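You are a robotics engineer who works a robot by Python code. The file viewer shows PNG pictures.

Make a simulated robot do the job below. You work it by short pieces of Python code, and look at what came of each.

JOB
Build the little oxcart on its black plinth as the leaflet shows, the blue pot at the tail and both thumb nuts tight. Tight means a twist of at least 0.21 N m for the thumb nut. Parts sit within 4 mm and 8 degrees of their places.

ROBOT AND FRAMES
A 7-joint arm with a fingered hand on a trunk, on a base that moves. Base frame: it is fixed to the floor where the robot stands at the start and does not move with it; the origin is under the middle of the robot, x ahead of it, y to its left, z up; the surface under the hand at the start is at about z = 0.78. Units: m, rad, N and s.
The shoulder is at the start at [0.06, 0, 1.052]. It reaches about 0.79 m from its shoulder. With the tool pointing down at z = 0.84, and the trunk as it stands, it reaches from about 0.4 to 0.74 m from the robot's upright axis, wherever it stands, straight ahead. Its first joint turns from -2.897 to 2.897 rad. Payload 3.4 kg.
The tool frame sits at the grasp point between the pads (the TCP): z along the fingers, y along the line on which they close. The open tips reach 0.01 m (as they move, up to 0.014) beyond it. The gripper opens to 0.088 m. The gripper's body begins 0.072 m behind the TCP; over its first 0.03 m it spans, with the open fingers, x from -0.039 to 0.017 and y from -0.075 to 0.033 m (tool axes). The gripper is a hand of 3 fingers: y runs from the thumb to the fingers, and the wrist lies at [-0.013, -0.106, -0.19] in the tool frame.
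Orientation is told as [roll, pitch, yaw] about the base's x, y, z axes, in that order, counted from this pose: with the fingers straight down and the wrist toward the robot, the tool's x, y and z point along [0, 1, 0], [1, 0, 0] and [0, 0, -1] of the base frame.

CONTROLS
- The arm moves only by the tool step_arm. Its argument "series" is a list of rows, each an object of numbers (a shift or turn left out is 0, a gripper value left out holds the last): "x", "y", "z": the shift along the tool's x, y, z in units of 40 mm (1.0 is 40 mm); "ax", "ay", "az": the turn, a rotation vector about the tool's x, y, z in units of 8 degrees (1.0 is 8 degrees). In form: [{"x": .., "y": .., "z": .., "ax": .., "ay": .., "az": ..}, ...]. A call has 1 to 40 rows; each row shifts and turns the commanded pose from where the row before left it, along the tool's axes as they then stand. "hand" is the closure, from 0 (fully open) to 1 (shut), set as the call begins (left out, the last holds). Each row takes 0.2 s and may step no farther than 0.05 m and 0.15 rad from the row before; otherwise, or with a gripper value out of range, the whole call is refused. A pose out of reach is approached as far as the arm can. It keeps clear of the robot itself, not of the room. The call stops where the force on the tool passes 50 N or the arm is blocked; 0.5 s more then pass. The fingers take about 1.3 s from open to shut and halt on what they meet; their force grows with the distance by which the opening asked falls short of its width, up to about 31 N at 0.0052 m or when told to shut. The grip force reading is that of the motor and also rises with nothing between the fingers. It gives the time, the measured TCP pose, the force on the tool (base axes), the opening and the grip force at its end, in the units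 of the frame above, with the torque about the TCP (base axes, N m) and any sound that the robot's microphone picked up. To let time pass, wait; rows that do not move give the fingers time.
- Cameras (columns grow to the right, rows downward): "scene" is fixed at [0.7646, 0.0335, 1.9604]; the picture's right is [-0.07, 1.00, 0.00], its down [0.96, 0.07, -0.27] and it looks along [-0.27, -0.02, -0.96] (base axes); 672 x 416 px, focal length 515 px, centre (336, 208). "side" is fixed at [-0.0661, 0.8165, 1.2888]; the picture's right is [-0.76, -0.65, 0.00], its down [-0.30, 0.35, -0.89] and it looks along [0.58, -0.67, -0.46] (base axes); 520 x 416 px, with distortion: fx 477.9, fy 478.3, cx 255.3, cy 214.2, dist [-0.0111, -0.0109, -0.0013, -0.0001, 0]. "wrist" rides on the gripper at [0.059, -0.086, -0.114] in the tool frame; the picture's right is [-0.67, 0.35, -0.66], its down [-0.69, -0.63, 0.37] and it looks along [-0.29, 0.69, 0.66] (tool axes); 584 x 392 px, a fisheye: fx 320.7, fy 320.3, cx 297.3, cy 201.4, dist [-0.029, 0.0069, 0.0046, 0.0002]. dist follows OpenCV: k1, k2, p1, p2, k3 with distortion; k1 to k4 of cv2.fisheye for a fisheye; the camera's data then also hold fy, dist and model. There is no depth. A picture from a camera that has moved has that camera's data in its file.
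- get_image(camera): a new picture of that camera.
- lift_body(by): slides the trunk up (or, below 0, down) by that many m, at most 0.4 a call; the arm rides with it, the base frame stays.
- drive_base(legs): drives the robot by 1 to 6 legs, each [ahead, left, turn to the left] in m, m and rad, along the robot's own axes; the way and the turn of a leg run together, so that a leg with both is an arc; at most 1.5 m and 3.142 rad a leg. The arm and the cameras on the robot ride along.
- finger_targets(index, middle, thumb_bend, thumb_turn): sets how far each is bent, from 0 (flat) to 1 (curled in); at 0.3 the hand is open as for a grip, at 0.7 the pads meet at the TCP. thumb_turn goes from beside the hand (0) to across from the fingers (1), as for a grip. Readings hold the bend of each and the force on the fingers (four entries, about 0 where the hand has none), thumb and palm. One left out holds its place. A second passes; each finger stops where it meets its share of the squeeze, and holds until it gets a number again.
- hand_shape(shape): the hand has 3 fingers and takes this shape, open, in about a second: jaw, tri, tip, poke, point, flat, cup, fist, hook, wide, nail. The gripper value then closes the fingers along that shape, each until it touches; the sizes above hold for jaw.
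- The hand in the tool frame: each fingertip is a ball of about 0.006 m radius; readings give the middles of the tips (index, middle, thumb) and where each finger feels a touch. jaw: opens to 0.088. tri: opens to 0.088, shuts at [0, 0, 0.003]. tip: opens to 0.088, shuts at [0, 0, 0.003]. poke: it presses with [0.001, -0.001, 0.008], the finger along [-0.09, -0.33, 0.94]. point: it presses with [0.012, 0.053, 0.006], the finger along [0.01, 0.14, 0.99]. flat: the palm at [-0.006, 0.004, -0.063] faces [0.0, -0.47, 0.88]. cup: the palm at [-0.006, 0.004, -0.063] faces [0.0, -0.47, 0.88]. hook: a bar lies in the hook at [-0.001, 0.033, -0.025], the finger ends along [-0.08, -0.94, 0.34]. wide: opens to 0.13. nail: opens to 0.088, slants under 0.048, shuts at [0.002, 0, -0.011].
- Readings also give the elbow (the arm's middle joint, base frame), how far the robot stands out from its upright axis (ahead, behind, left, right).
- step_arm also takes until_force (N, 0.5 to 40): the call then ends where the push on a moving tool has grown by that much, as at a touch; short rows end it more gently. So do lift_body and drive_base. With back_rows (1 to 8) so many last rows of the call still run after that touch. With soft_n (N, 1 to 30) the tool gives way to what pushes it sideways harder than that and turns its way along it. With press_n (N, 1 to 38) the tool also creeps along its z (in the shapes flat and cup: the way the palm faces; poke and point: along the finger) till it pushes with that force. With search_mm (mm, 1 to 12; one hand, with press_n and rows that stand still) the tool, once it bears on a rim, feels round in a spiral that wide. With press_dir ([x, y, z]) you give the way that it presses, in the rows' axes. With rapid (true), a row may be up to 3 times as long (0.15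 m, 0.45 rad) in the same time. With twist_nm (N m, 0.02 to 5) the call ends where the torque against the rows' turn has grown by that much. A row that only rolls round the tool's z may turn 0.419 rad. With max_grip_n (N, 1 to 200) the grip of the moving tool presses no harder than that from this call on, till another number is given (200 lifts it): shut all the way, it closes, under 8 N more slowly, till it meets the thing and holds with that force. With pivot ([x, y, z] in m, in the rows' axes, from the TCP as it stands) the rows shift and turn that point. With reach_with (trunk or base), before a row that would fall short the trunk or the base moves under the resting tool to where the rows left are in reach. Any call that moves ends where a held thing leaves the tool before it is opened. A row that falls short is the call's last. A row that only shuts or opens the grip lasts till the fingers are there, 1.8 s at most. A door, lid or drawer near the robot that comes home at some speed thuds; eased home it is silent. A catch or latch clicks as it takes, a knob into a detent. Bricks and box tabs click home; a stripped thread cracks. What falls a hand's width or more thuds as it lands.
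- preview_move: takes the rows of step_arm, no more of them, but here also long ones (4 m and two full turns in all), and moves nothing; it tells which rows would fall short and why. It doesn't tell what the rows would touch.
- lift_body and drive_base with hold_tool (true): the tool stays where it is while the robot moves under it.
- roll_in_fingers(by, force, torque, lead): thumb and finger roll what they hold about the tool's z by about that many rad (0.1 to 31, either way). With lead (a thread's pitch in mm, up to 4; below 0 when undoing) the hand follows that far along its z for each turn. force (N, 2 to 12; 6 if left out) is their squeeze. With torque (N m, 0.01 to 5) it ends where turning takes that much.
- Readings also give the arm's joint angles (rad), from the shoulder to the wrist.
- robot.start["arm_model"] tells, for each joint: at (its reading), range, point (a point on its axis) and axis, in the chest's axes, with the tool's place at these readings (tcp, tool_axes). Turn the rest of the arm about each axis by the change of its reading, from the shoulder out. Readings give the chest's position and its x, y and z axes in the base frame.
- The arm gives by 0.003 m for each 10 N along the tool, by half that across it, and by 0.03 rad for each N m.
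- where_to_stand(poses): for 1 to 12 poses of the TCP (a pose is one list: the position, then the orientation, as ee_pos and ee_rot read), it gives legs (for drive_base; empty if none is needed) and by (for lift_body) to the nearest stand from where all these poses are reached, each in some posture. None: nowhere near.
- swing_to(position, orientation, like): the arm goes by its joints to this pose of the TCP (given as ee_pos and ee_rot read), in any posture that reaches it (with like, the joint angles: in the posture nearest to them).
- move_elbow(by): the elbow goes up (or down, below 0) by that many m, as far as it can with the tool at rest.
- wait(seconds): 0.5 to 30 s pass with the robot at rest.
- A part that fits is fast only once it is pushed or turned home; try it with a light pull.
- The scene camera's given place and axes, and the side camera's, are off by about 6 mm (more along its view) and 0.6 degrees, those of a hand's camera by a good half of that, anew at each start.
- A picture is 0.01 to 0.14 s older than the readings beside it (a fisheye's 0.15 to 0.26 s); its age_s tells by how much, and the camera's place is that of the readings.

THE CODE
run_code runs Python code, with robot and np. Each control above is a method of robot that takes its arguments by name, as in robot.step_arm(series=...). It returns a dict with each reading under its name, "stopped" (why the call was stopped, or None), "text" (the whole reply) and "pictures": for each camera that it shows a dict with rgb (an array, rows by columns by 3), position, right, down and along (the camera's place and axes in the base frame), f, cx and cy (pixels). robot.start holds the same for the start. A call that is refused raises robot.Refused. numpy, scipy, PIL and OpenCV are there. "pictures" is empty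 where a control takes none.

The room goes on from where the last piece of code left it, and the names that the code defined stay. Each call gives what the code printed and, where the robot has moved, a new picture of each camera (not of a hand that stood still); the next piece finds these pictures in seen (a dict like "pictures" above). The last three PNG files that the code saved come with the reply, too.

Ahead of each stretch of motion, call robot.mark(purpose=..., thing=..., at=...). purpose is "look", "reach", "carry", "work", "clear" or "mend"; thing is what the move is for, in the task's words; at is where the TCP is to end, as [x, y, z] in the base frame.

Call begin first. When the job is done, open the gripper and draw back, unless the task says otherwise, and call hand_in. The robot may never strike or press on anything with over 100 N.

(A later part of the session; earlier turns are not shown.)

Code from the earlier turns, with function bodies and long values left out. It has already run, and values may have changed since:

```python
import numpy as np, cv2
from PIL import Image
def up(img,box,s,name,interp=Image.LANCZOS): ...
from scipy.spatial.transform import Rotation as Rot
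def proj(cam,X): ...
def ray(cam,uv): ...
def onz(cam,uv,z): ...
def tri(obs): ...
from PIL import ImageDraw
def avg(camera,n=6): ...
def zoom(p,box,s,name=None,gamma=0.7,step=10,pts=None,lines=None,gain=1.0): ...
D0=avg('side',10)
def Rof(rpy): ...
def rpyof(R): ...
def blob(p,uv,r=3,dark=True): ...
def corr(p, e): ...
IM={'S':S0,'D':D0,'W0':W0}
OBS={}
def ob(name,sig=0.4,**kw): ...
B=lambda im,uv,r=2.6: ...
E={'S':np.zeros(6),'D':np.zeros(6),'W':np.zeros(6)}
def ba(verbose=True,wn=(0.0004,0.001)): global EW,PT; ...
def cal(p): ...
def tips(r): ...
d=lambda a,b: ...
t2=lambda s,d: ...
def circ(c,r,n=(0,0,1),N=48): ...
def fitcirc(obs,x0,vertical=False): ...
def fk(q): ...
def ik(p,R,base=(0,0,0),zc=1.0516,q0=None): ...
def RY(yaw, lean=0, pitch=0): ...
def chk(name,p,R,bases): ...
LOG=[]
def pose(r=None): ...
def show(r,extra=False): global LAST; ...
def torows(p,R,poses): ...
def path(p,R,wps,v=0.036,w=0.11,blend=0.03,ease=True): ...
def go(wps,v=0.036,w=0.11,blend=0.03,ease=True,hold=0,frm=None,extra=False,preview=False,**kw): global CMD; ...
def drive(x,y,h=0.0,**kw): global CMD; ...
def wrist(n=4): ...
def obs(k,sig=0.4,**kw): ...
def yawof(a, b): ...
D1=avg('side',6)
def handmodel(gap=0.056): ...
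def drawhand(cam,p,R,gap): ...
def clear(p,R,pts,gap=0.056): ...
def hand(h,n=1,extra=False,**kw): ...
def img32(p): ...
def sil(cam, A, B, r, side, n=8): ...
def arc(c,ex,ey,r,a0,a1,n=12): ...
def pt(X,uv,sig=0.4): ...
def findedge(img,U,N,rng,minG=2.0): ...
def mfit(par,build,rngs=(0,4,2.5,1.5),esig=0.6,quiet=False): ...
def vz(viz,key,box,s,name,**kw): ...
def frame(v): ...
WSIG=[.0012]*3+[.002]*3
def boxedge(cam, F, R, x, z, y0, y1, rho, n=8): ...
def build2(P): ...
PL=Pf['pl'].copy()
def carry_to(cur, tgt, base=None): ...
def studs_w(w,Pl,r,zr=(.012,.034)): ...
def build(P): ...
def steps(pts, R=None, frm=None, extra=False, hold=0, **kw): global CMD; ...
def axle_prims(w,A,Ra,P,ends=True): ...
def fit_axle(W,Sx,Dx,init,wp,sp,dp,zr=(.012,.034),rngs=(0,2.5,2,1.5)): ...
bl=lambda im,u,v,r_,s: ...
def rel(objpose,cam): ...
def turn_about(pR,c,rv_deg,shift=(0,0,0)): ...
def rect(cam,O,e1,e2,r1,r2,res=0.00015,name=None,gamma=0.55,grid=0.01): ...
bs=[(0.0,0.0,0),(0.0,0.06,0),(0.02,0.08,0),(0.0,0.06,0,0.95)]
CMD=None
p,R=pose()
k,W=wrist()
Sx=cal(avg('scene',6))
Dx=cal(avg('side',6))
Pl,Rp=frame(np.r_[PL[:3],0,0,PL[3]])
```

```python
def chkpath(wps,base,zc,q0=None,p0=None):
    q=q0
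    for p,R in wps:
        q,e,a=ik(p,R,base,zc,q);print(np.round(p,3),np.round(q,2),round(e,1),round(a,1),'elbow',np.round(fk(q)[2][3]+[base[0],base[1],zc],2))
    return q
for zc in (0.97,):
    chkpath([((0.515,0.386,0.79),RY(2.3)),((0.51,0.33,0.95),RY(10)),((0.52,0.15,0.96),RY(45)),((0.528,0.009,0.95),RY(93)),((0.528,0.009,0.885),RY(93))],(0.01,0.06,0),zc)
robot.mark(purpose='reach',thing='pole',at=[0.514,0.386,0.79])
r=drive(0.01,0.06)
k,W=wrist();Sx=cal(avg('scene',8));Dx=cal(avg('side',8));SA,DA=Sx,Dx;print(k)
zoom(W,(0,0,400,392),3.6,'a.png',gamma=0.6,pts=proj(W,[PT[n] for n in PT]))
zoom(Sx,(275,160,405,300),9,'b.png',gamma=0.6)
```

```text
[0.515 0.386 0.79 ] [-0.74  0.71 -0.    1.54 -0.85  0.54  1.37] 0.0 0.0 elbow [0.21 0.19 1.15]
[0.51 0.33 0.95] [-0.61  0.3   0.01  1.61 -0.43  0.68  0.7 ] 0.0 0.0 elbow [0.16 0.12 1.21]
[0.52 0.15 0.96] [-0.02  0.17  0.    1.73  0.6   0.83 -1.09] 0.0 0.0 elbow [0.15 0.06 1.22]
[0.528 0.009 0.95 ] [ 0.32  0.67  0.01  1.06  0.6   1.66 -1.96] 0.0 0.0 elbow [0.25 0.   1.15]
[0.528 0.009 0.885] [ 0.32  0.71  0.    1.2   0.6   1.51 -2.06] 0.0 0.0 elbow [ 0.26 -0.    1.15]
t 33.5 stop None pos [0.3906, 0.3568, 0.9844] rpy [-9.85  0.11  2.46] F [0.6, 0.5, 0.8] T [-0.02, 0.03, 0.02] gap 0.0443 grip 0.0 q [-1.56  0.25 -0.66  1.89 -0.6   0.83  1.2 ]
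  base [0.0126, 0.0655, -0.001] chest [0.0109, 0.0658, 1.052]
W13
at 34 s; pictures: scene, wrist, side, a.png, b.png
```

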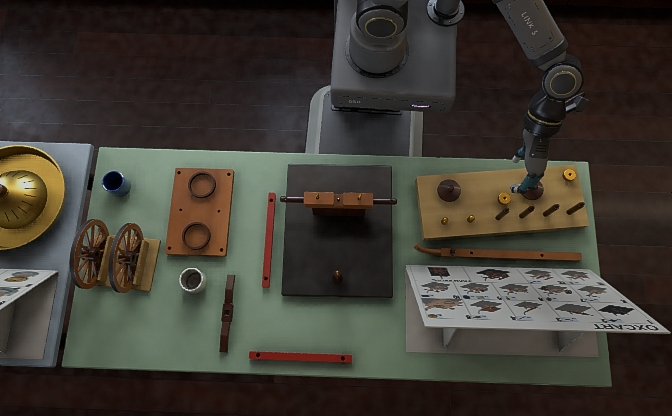

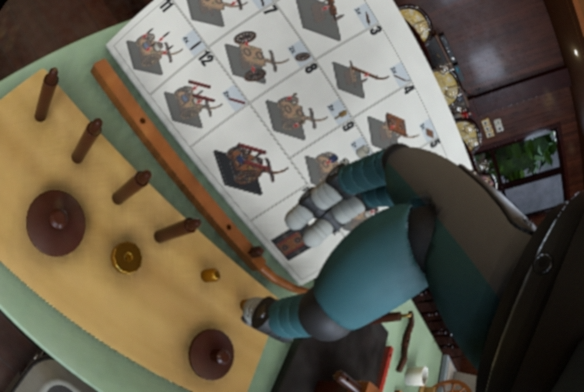

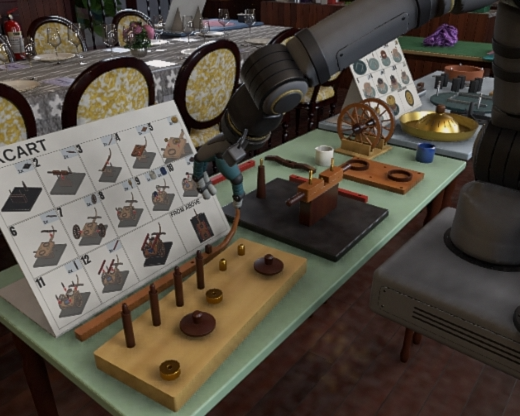

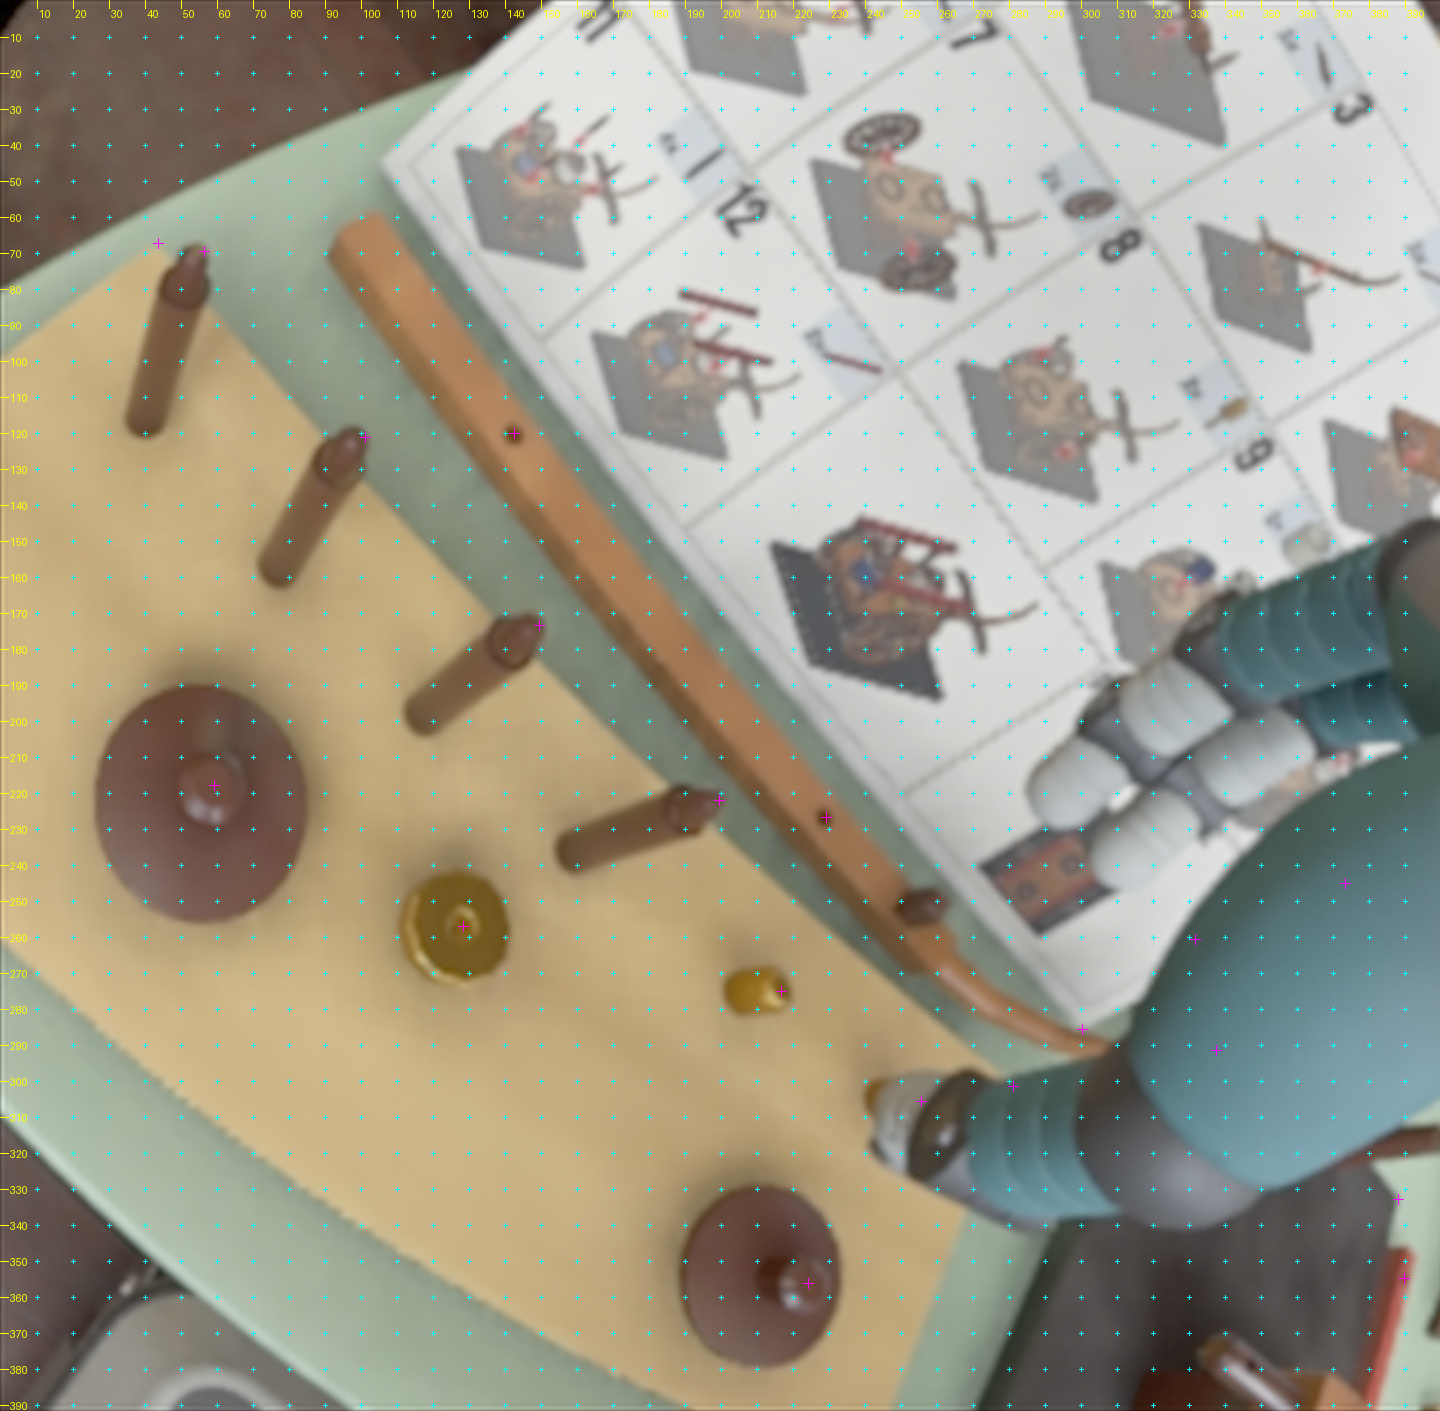

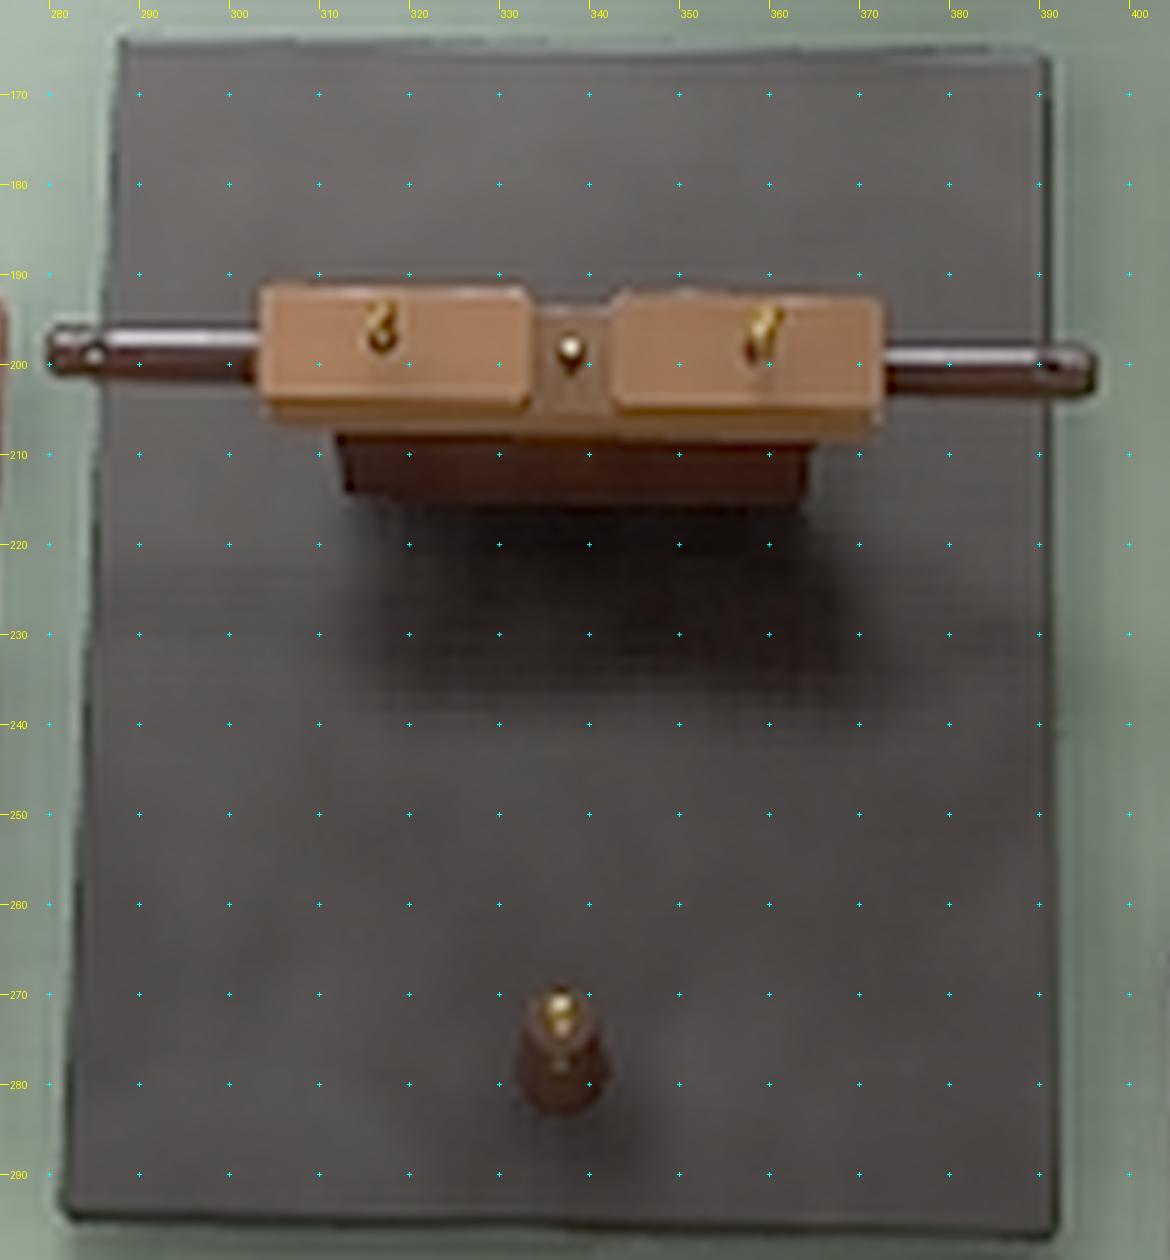

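```python
ALLW={k_:v for k_,v in IM.items()}
obs('W13',0.3,poleA=(228.7,226.5,4.5),poleB=(142.2,120.3,4.5),nut1=(127.8,256.3))
obs('W13',0.8,st1t=(198.3,222.3),st2t=(148.3,173.3),st3t=(98.7,120.7),st4t=(54.3,69.3),lid1t=(223.3,356.5),lid2t=(58.7,217.7),pin2t=(215.5,274.3),leaf=(299.7,285),pl4=(388,332.7))
obs('W13',0.8,leaf2=(104.7,45));obs('S',0.8,leaf2=(590,269));obs('D',0.8,leaf2=(56,337.5));obs('W0',0.8,leaf2=(9.5,12.5))
for k_ in list(IM):
    if k_[0]=='W' and not any(k_ in o for o in OBS.values()): del IM[k_]
def wrist(n=4):
    k='W%d'%len([k for k in ALLW if k[0]=='W']);ALLW[k]=avg('wrist',n);ALLW[k]['pose']=pose();ALLW[k]['cmd']=CMD;return k,cal(ALLW[k])
E_old={k_:v.copy() for k_,v in E.items()};PT_old=dict(PT)
C=ba(['poleA','poleB','nut1','nut2','st1t','st2t','st3t','st4t','lid1t','lid2t','pin1t','pin2t','leaf','leaf2','sLt','sRt','post'],wn=(0.001,0.002));print(EW)
O=PT['leaf2'];e1=(PT['leaf']-O);wL=np.linalg.norm(e1);e1/=wL;top=t2((425.2,326.3),(173.5,100.3))[0];e2=PT['leaf']-top;e2-=e1*(e2@e1);hL_=np.linalg.norm(e2);e2/=hL_;print(wL,hL_,e1,e2)
rect(C['W13'],O,e1,e2,(0,wL),(-hL_,0),0.0003,'a.png',gamma=1.0,grid=1)
rect(C['D'],O,e1,e2,(0,wL),(-hL_,0),0.0003,'b.png',gamma=0.9,grid=1)
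rect(C['W0'],O,e1,e2,(0,wL),(-hL_,0),0.0003,'c.png',gamma=1.0,grid=1)
```

```text
cost 32.4 n 193
S [-4.  -1.1  3.5] [ 0.09 -0.34 -0.18] sd [2.6 2.9 2.4] [0.16 0.13 0.1 ]
D [ 2.6 -3.7 -2.8] [-0.27  0.06  0.04] sd [1.7 1.6 2.6] [0.1  0.1  0.12]
W [ 1.8 -0.3  0.1] [-0.16 -0.08 -0.13] sd [0.9 0.8 1.1] [0.12 0.12 0.12]
poleA [0.5179 0.3147 0.7933] [0.9 1.  1.1] {'S': [-0.1, -0.0], 'D': [0.1, 0.1], 'W0': [0.0, -0.1], 'W13': [0.0, -0.0]}
poleB [0.5114 0.4748 0.7933] [1.1 1.2 1.1] {'S': [-0.2, -0.1], 'W0': [0.1, -0.0], 'W13': [-0.1, -0.1]}
nut1 [0.3905 0.3831 0.8224] [1.  1.  1.2] {'S': [0.1, 0.2], 'D': [-0.2, -0.0], 'W13': [-0.0, 0.1]}
nut2 [0.3211 0.5356 0.8224] [1.2 1.4 1.2] {'S': [0.1, 0.0], 'D': [0.1, -0.0]}
sLt [0.4382 0.0495 0.9198] [0.9 0.9 1. ] {'S': [-0.1, 0.2], 'D': [0.0, 0.3]}
sRt [ 0.4427 -0.0404  0.9198] [0.8 0.9 1. ] {'S': [0.1, 0.1], 'D': [-0.0, -0.4], 'W0': [-0.0, -0.5], 'W1': [0.1, -0.1]}
post [0.5997 0.0135 0.8949] [1.1 1.  1.2] {'S': [-0.2, 0.2], 'D': [0.3, 0.1], 'W0': [-0.1, 0.1], 'W1': [0.0, -0.3]}
leaf [0.5558 0.1663 0.7832] [1.2 1.  1.6] {'S': [0.0, 0.2], 'W0': [-0.1, -0.1], 'W1': [0.1, -0.1], 'W13': [-0.0, 0.4]}
st1t [0.4337 0.3712 0.8806] [1.  1.  1.1] {'S': [0.6, -0.3], 'D': [0.3, -0.3], 'W0': [0.1, 0.2], 'W13': [0.1, -0.3]}
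st2t [0.4255 0.4255 0.8806] [1.1 1.1 1.1] {'S': [0.2, -0.0], 'D': [0.1, -0.1], 'W13': [0.0, -0.0]}
st3t [0.4173 0.4797 0.8806] [1.1 1.2 1.1] {'S': [0.4, -0.1], 'D': [0.1, 0.4], 'W13': [0.3, 0.1]}
st4t [0.4089 0.5343 0.8806] [1.2 1.4 1.1] {'S': [0.3, -0.0], 'D': [0.1, 0.5], 'W13': [0.3, 0.1]}
pin1t [0.452  0.248  0.8262] [1.1 1.  1.2] {'S': [0.4, 0.2], 'D': [0.0, 0.2], 'W0': [0.1, 0.2]}
pin2t [0.4434 0.3071 0.8262] [1.  1.  1.2] {'S': [-0.0, 0.1], 'D': [-0.1, 0.1], 'W0': [-0.1, -0.2], 'W13': [0.2, 0.4]}
lid1t [0.3803 0.2567 0.8367] [1.  1.  1.2] {'S': [0.4, 0.1], 'D': [-0.5, -0.2], 'W0': [-0.1, 0.8], 'W13': [0.1, -0.4]}
lid2t [0.3614 0.4464 0.8366] [1.1 1.2 1.2] {'S': [0.1, -0.0], 'D': [0.1, -0.2], 'W13': [-0.1, -0.0]}
leaf2 [0.5348 0.5867 0.7823] [1.6 1.6 1.7] {'W13': [-0.1, -0.3], 'S': [-0.9, 0.4], 'D': [-0.3, -0.3], 'W0': [-0.7, 0.2]}
{'W0': array([-0.0012, -0.0006,  0.0002,  0.0001, -0.0006,  0.0005]), 'W1': array([ 0.0007,  0.0006,  0.0005, -0.0006,  0.0004, -0.0019]), 'W2': array([ 0.0005, -0.0001, -0.0006, -0.0003,  0.0002,  0.0004]), 'W13': array([ 0.0004, -0.    , -0.0001,  0.0001, -0.0003,  0.0003])}
0.42099459805241723 0.2998623575945684 [ 0.0499 -0.9988  0.0021] [-0.4985 -0.0267 -0.8665]
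at 34 s; pictures: a.png, b.png, c.png
```

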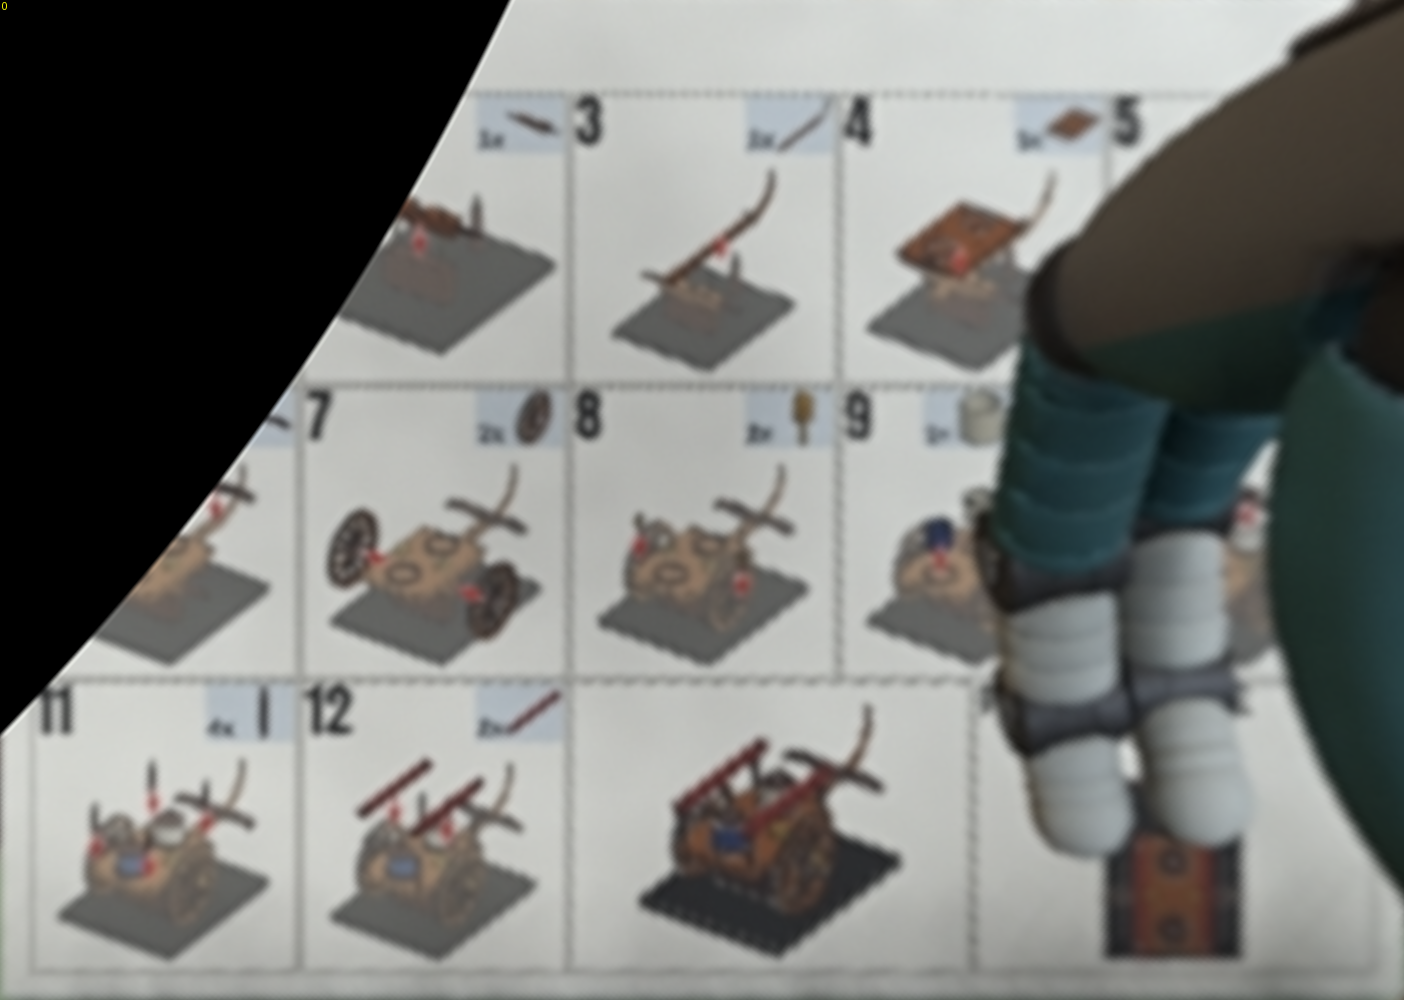

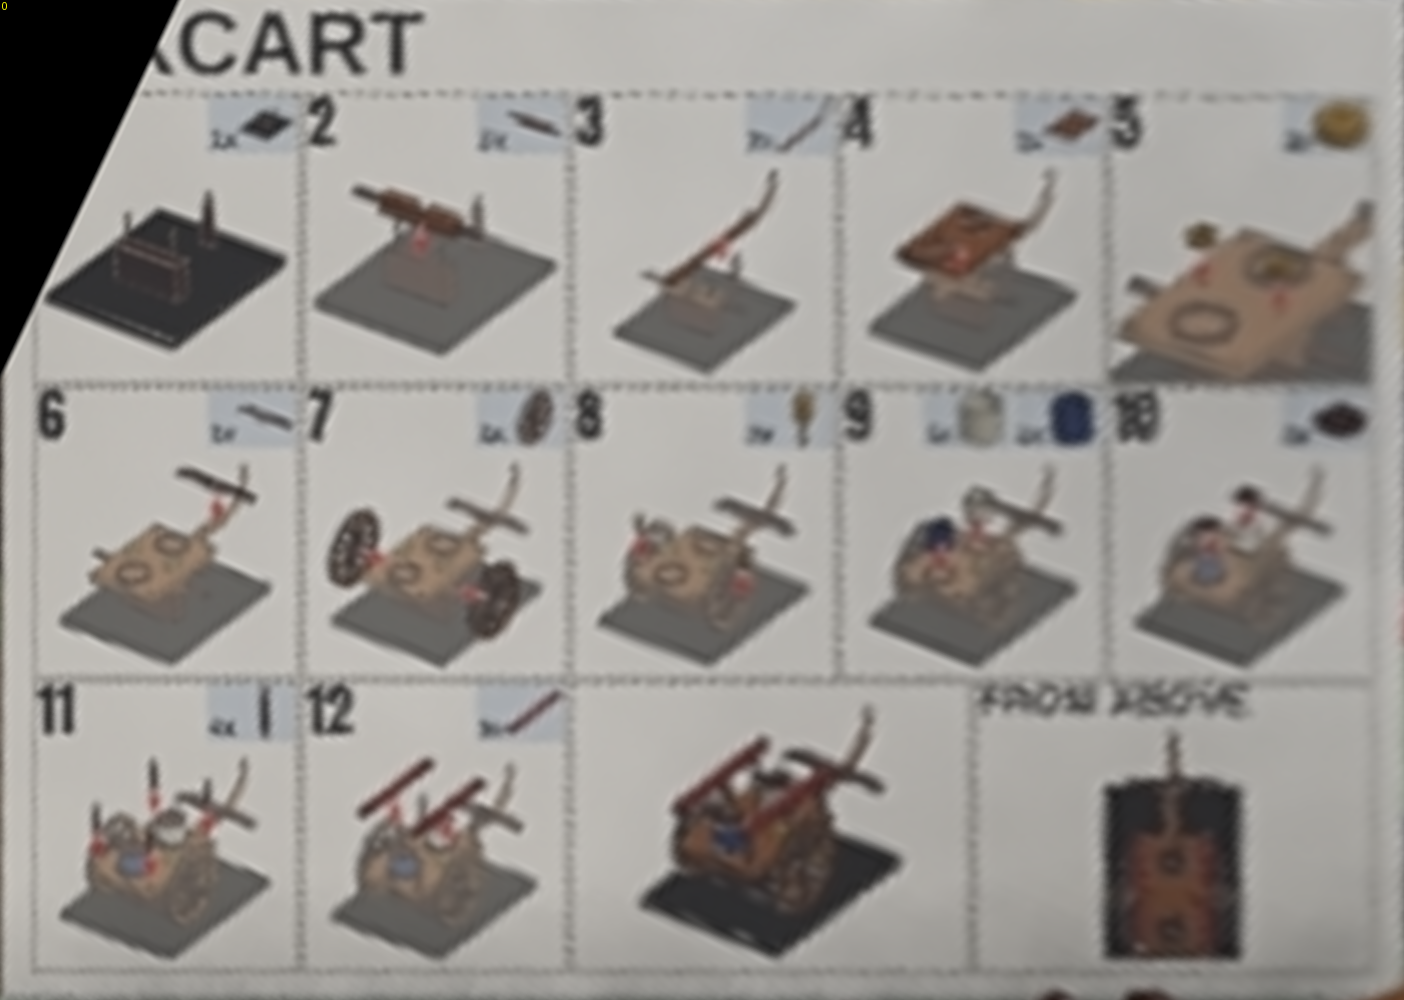

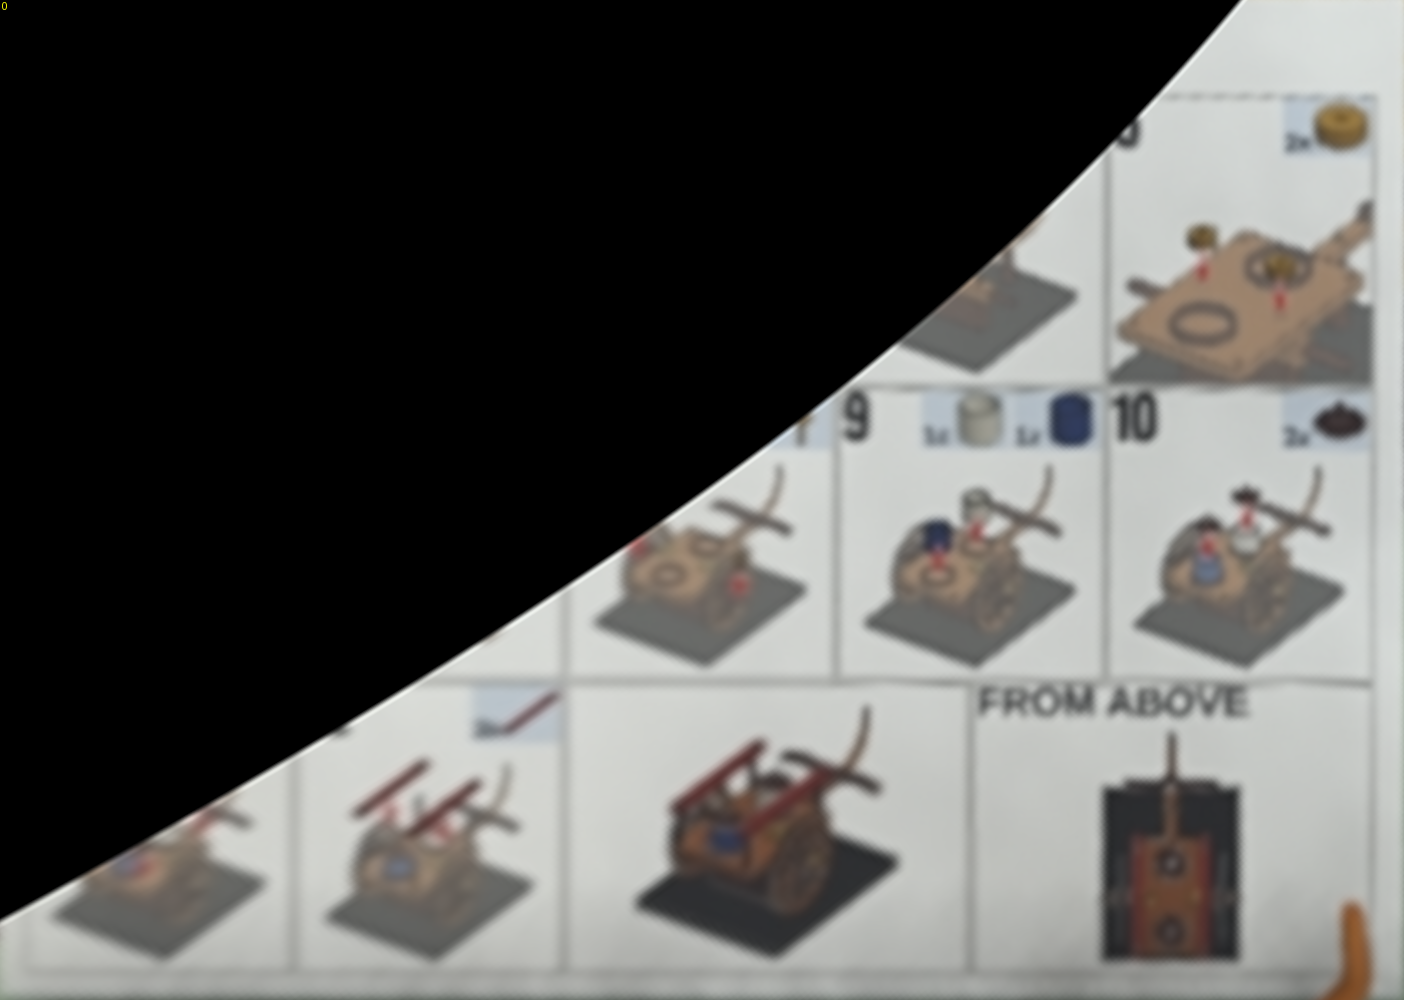

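```python
pA,pB=PT['poleA'],PT['poleB'];py=yawof(pA,pB);pu=(pB-pA)/np.linalg.norm(pB-pA);pg=pA+0.072*pu;print(py,pg)
Rg=RY(py);g=pg+np.array([-0.002,0,0]);g[2]=0.790
robot.mark(purpose='reach',thing='pole',at=g.tolist())
r=go([((0.47,0.378,0.965),RY(py,3)),(g+[0,0,0.135],Rg)],hand=0.67,v=0.03)
c0=CMD
r=show(robot.lift_body(by=-0.08));CMD=(c0[0]-[0,0,0.08],c0[1]);print(r['chest position'])
k,W=wrist();print(k)
zoom(W,(60,20,420,392),3.7,'a.png',gamma=0.6,pts=proj(W,[PT[n] for n in PT]+[g]))
```

```text
2.3484207274342754 [0.515  0.3867 0.7933]
t 35.7 stop None pos [0.5118, 0.3874, 0.9252] rpy [ 0.06 -0.11  2.46] F [-0.2, 0.6, -0.6] T [0.02, -0.01, -0.01] gap 0.0282 grip 0.0 q [-1.1   0.63 -0.5   1.55 -0.25  0.53  0.91]
  rows 7 err mm [-1.2  0.7  0.2] deg [ 0.06 -0.11  0.12]
t 37.2 stop None pos [0.5117, 0.3866, 0.8465] rpy [ 0.06 -0.17  2.46] F [0.2, -0.6, 0.0] T [0.02, -0.03, 0.01] gap 0.0282 grip 0.2 q [-1.11  0.63 -0.5   1.55 -0.25  0.53  0.91]
[0.0094, 0.0668, 0.9711]
W14
at 37 s; pictures: scene, wrist, side, a.png
```

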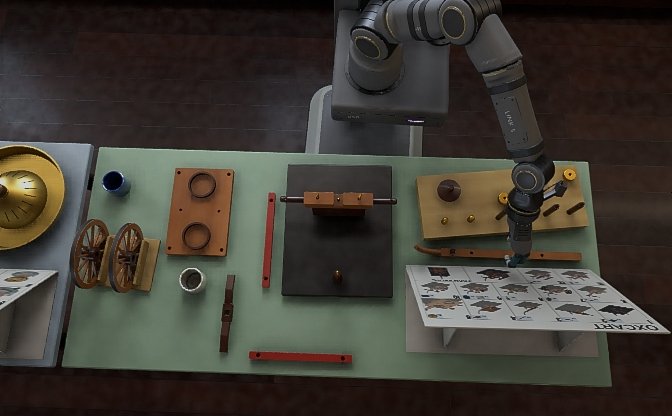

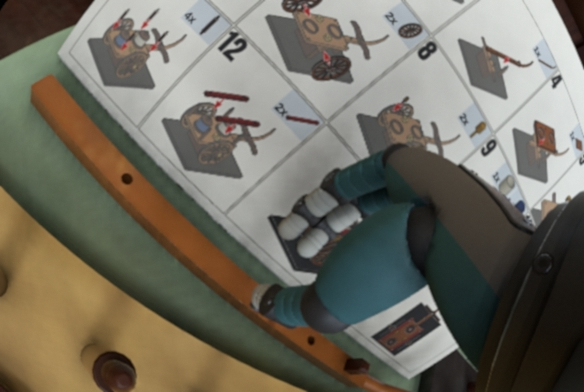

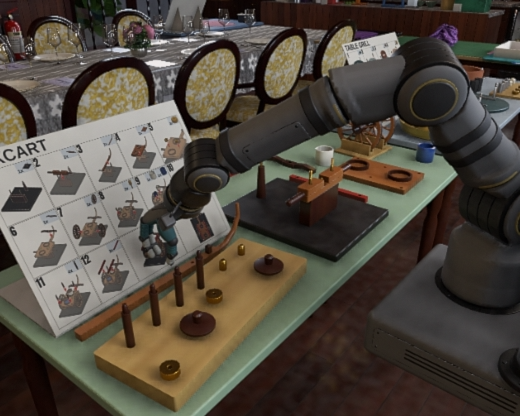

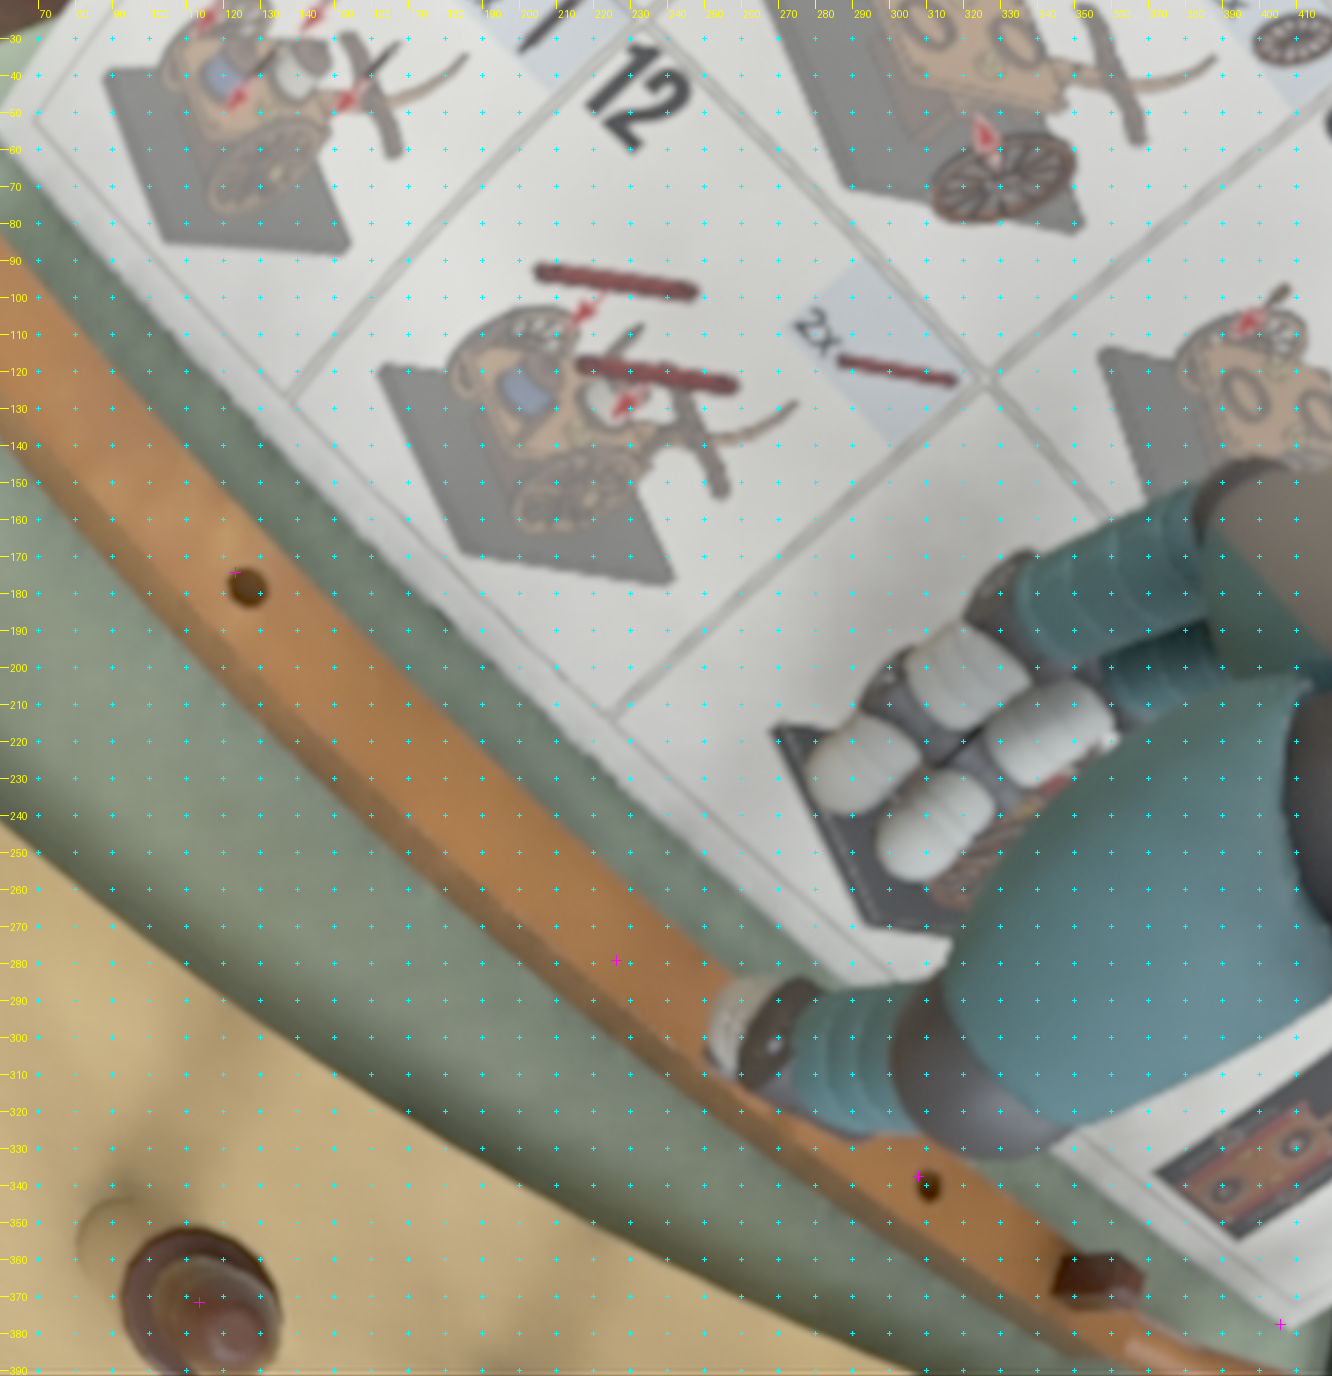

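```python
def camR(c): 
    A=np.array([c['right'],c['down'],c['along']]).T;U,_,Vt=np.linalg.svd(A);return U@Vt
def mount():
    ts=[];rs=[]
    for k_,c in ALLW.items():
        if k_[0]!='W': continue
        p,R=c.get('pose',pose(robot.start));c=cal(c);ts.append(R.T@(c['position']-p));rs.append(R.T@camR(c))
    return np.mean(ts,0),Rot.from_matrix(rs).mean().as_matrix(),np.std(ts,0),len(ts)
MT,MR,sd_,n_=mount();print(MT,sd_,n_)
def tcp_of(cam):
    R=camR(cam)@MR.T;return cam['position']-R@MT,R
def cam_at(p,R,like):
    c=dict(like);c['position']=p+R@MT;c['right'],c['down'],c['along']=(R@MR).T;return c
def localize(W,o,sig=WSIG):
    Pq,_=mfit(dict(w=(np.zeros(6),sig)),lambda P:[('W',corr(W,P['w']),[pt(X,uv,s) for X,uv,s in o])],rngs=(0,))
    c=corr(W,Pq['w']);p,R=tcp_of(c);print('tcp',p,np.degrees(rpyof(R)),'vs cmd',None if CMD is None else np.round((p-CMD[0])*1000,1),'vs read',np.round((p-pose()[0])*1000,1));return c
Wc=localize(W,[(PT['poleB'],blob(W,(126.5,178.3),8),0.6),(PT['poleA'],blob(W,(310.8,340),6),0.6),(PT['leaf'],(408.5,379),1.2),(PT['st2t'],(123.5,381),3)])
print(r['fingertips'])
Dx=cal(avg('side',4));p,R=tcp_of(Wc)
rect(Dx,p+R@[0.004,0,0],R[:,1],R[:,2],(-0.13,0.08),(-0.17,0.02),0.0002,'a.png')
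Sx=cal(avg('scene',4));zoom(Sx,(480,215,570,285),14,'b.png',gamma=0.6,pts=proj(Sx,[p+R@[0,y_,z_] for y_,z_ in ((0.02,0),(0.04,-0.02),(0.05,-0.02))]))
print(proj(Sx,[p+R@[-0.01,y_,z_] for y_,z_ in ((0.04,-0.02),(0.045,-0.02),(0.05,-0.02))]))
```

```text
[ 0.0582 -0.0846 -0.1143] [0.0008 0.0009 0.001 ] 15
W [[-0.2, -0.2], [0.1, -0.0], [-1.1, -0.0], [-0.9, -1.0]]
  w [-0.0018 -0.0021 -0.0004  0.0009 -0.0011  0.0008] +- [0.0005 0.0004 0.0006 0.0018 0.0018 0.0017]
tcp [0.5125 0.389  0.8462] [ 0.0303 -0.1538  2.6035] vs cmd [-0.5  2.3  1.2] vs read [ 0.8  2.4 -0.3]
[[0.0054, 0.0196, 0.0031], [-0.0089, 0.02, 0.003], [0.0004, -0.0206, 0.001]]
[[510.4448 264.3325]
 [510.5905 266.6611]
 [510.7365 268.9956]]
at 37 s; pictures: a.png, b.png
```

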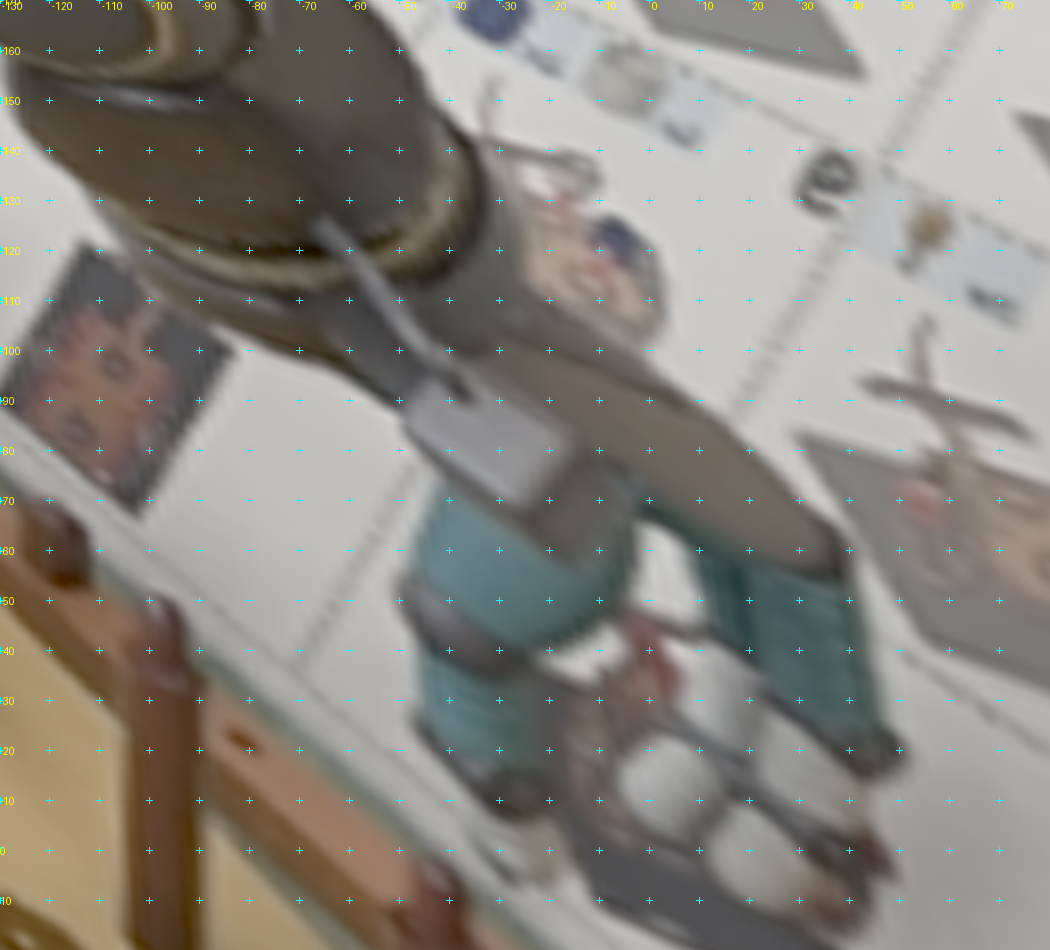

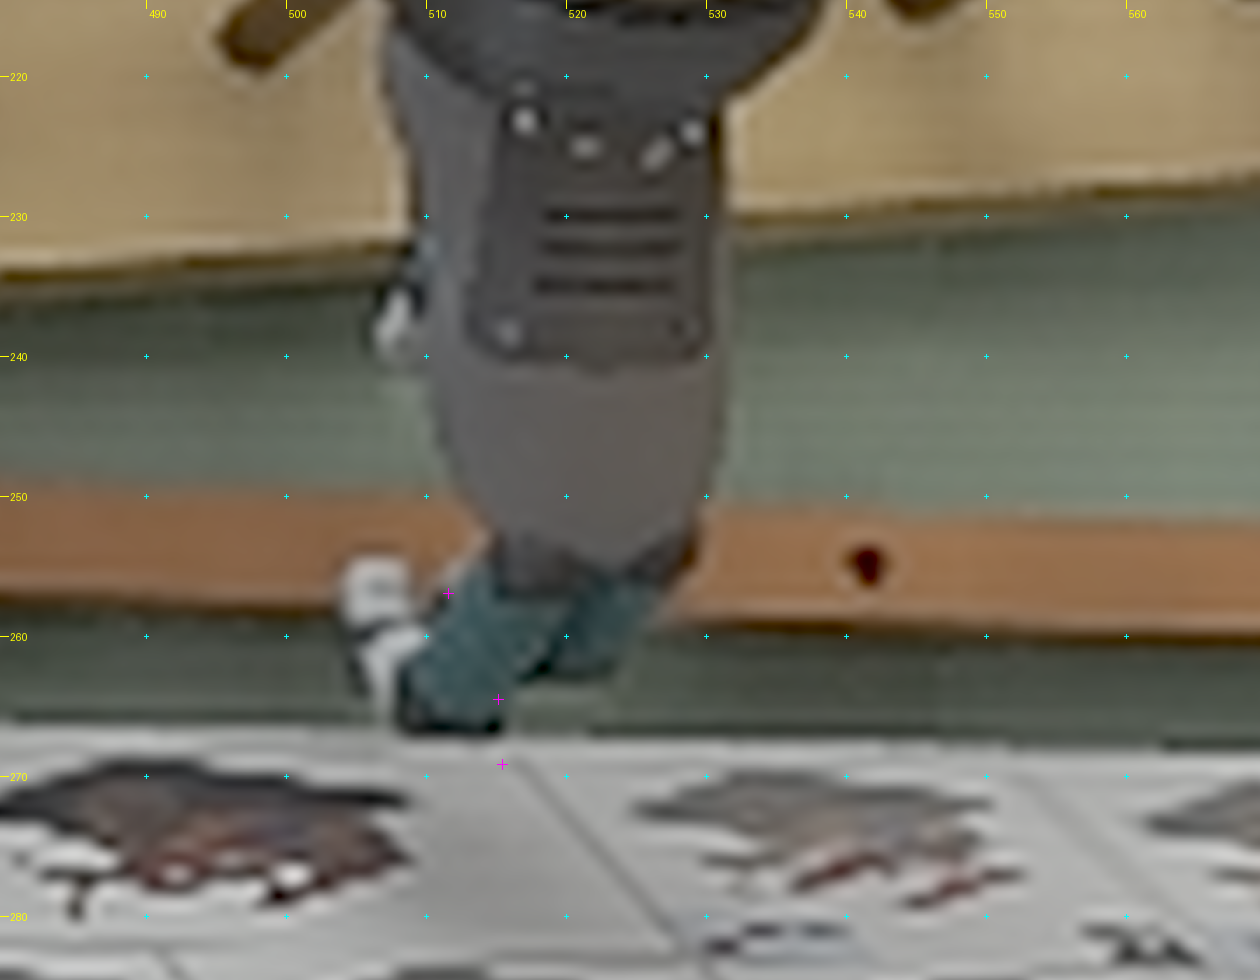

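```python
p0=CMD[0]+[-0.0002,-0.002,0]
r=go([(np.r_[p0[:2],0.812],Rg)],v=0.02,ease=False)
r=steps([np.r_[p0[:2],z] for z in (0.807,0.802,0.798,0.795,0.792,0.7892)],until_force=2.5)
if not r['stopped']:
    r=hand(1.0);print(r['fingertips'],r.get('touch'),r['finger forces'])
k,W=wrist();print(k)
zoom(W,(60,20,460,392),3.5,'a.png',gamma=0.6,pts=proj(W,[PT[n] for n in ('poleA','poleB','leaf','leaf2')]))
```

```text
t 38.2 stop None pos [0.5123, 0.384, 0.8135] rpy [ 0.06 -0.11  2.46] F [-0.8, 0.7, 0.1] T [0.0, 0.01, 0.0] gap 0.0282 grip 0.1 q [-1.11  0.7  -0.51  1.58 -0.25  0.45  0.94]
  rows 2 err mm [-0.5 -0.7  1.5] deg [ 0.06 -0.11  0.12]
t 40.1 stop None pos [0.5119, 0.3838, 0.7903] rpy [-0.06 -0.17  2.46] F [-0.6, 0.2, 1.8] T [-0.03, -0.05, -0.02] gap 0.0285 grip 0.1 q [-1.12  0.75 -0.51  1.58 -0.25  0.4   0.97]
  err mm [-0.9 -0.9  1.1] ff [0.0, 1.4, 0.0, 0.1, 0.1, 0.1] meanF None
t 42.3 stop None pos [0.5115, 0.3837, 0.7904] rpy [ 0.06 -0.11  2.46] F [0.7, -0.7, 1.0] T [-0.02, -0.01, -0.03] gap 0.0118 grip 30.7 q [-1.12  0.74 -0.51  1.58 -0.25  0.4   0.97]
[[0.0055, 0.0113, 0.0026], [-0.0086, 0.0133, 0.0028], [-0.0004, -0.0123, 0.0019]] [[0.0055, 0.009, 0.0033], [-0.008, 0.0101, 0.0032], [0.0, -0.0095, 0.003]] [18.5, 10.4, 0.0, 0.1, 28.8, 0.0]
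W15
at 42 s; pictures: scene, wrist, side, a.png
```

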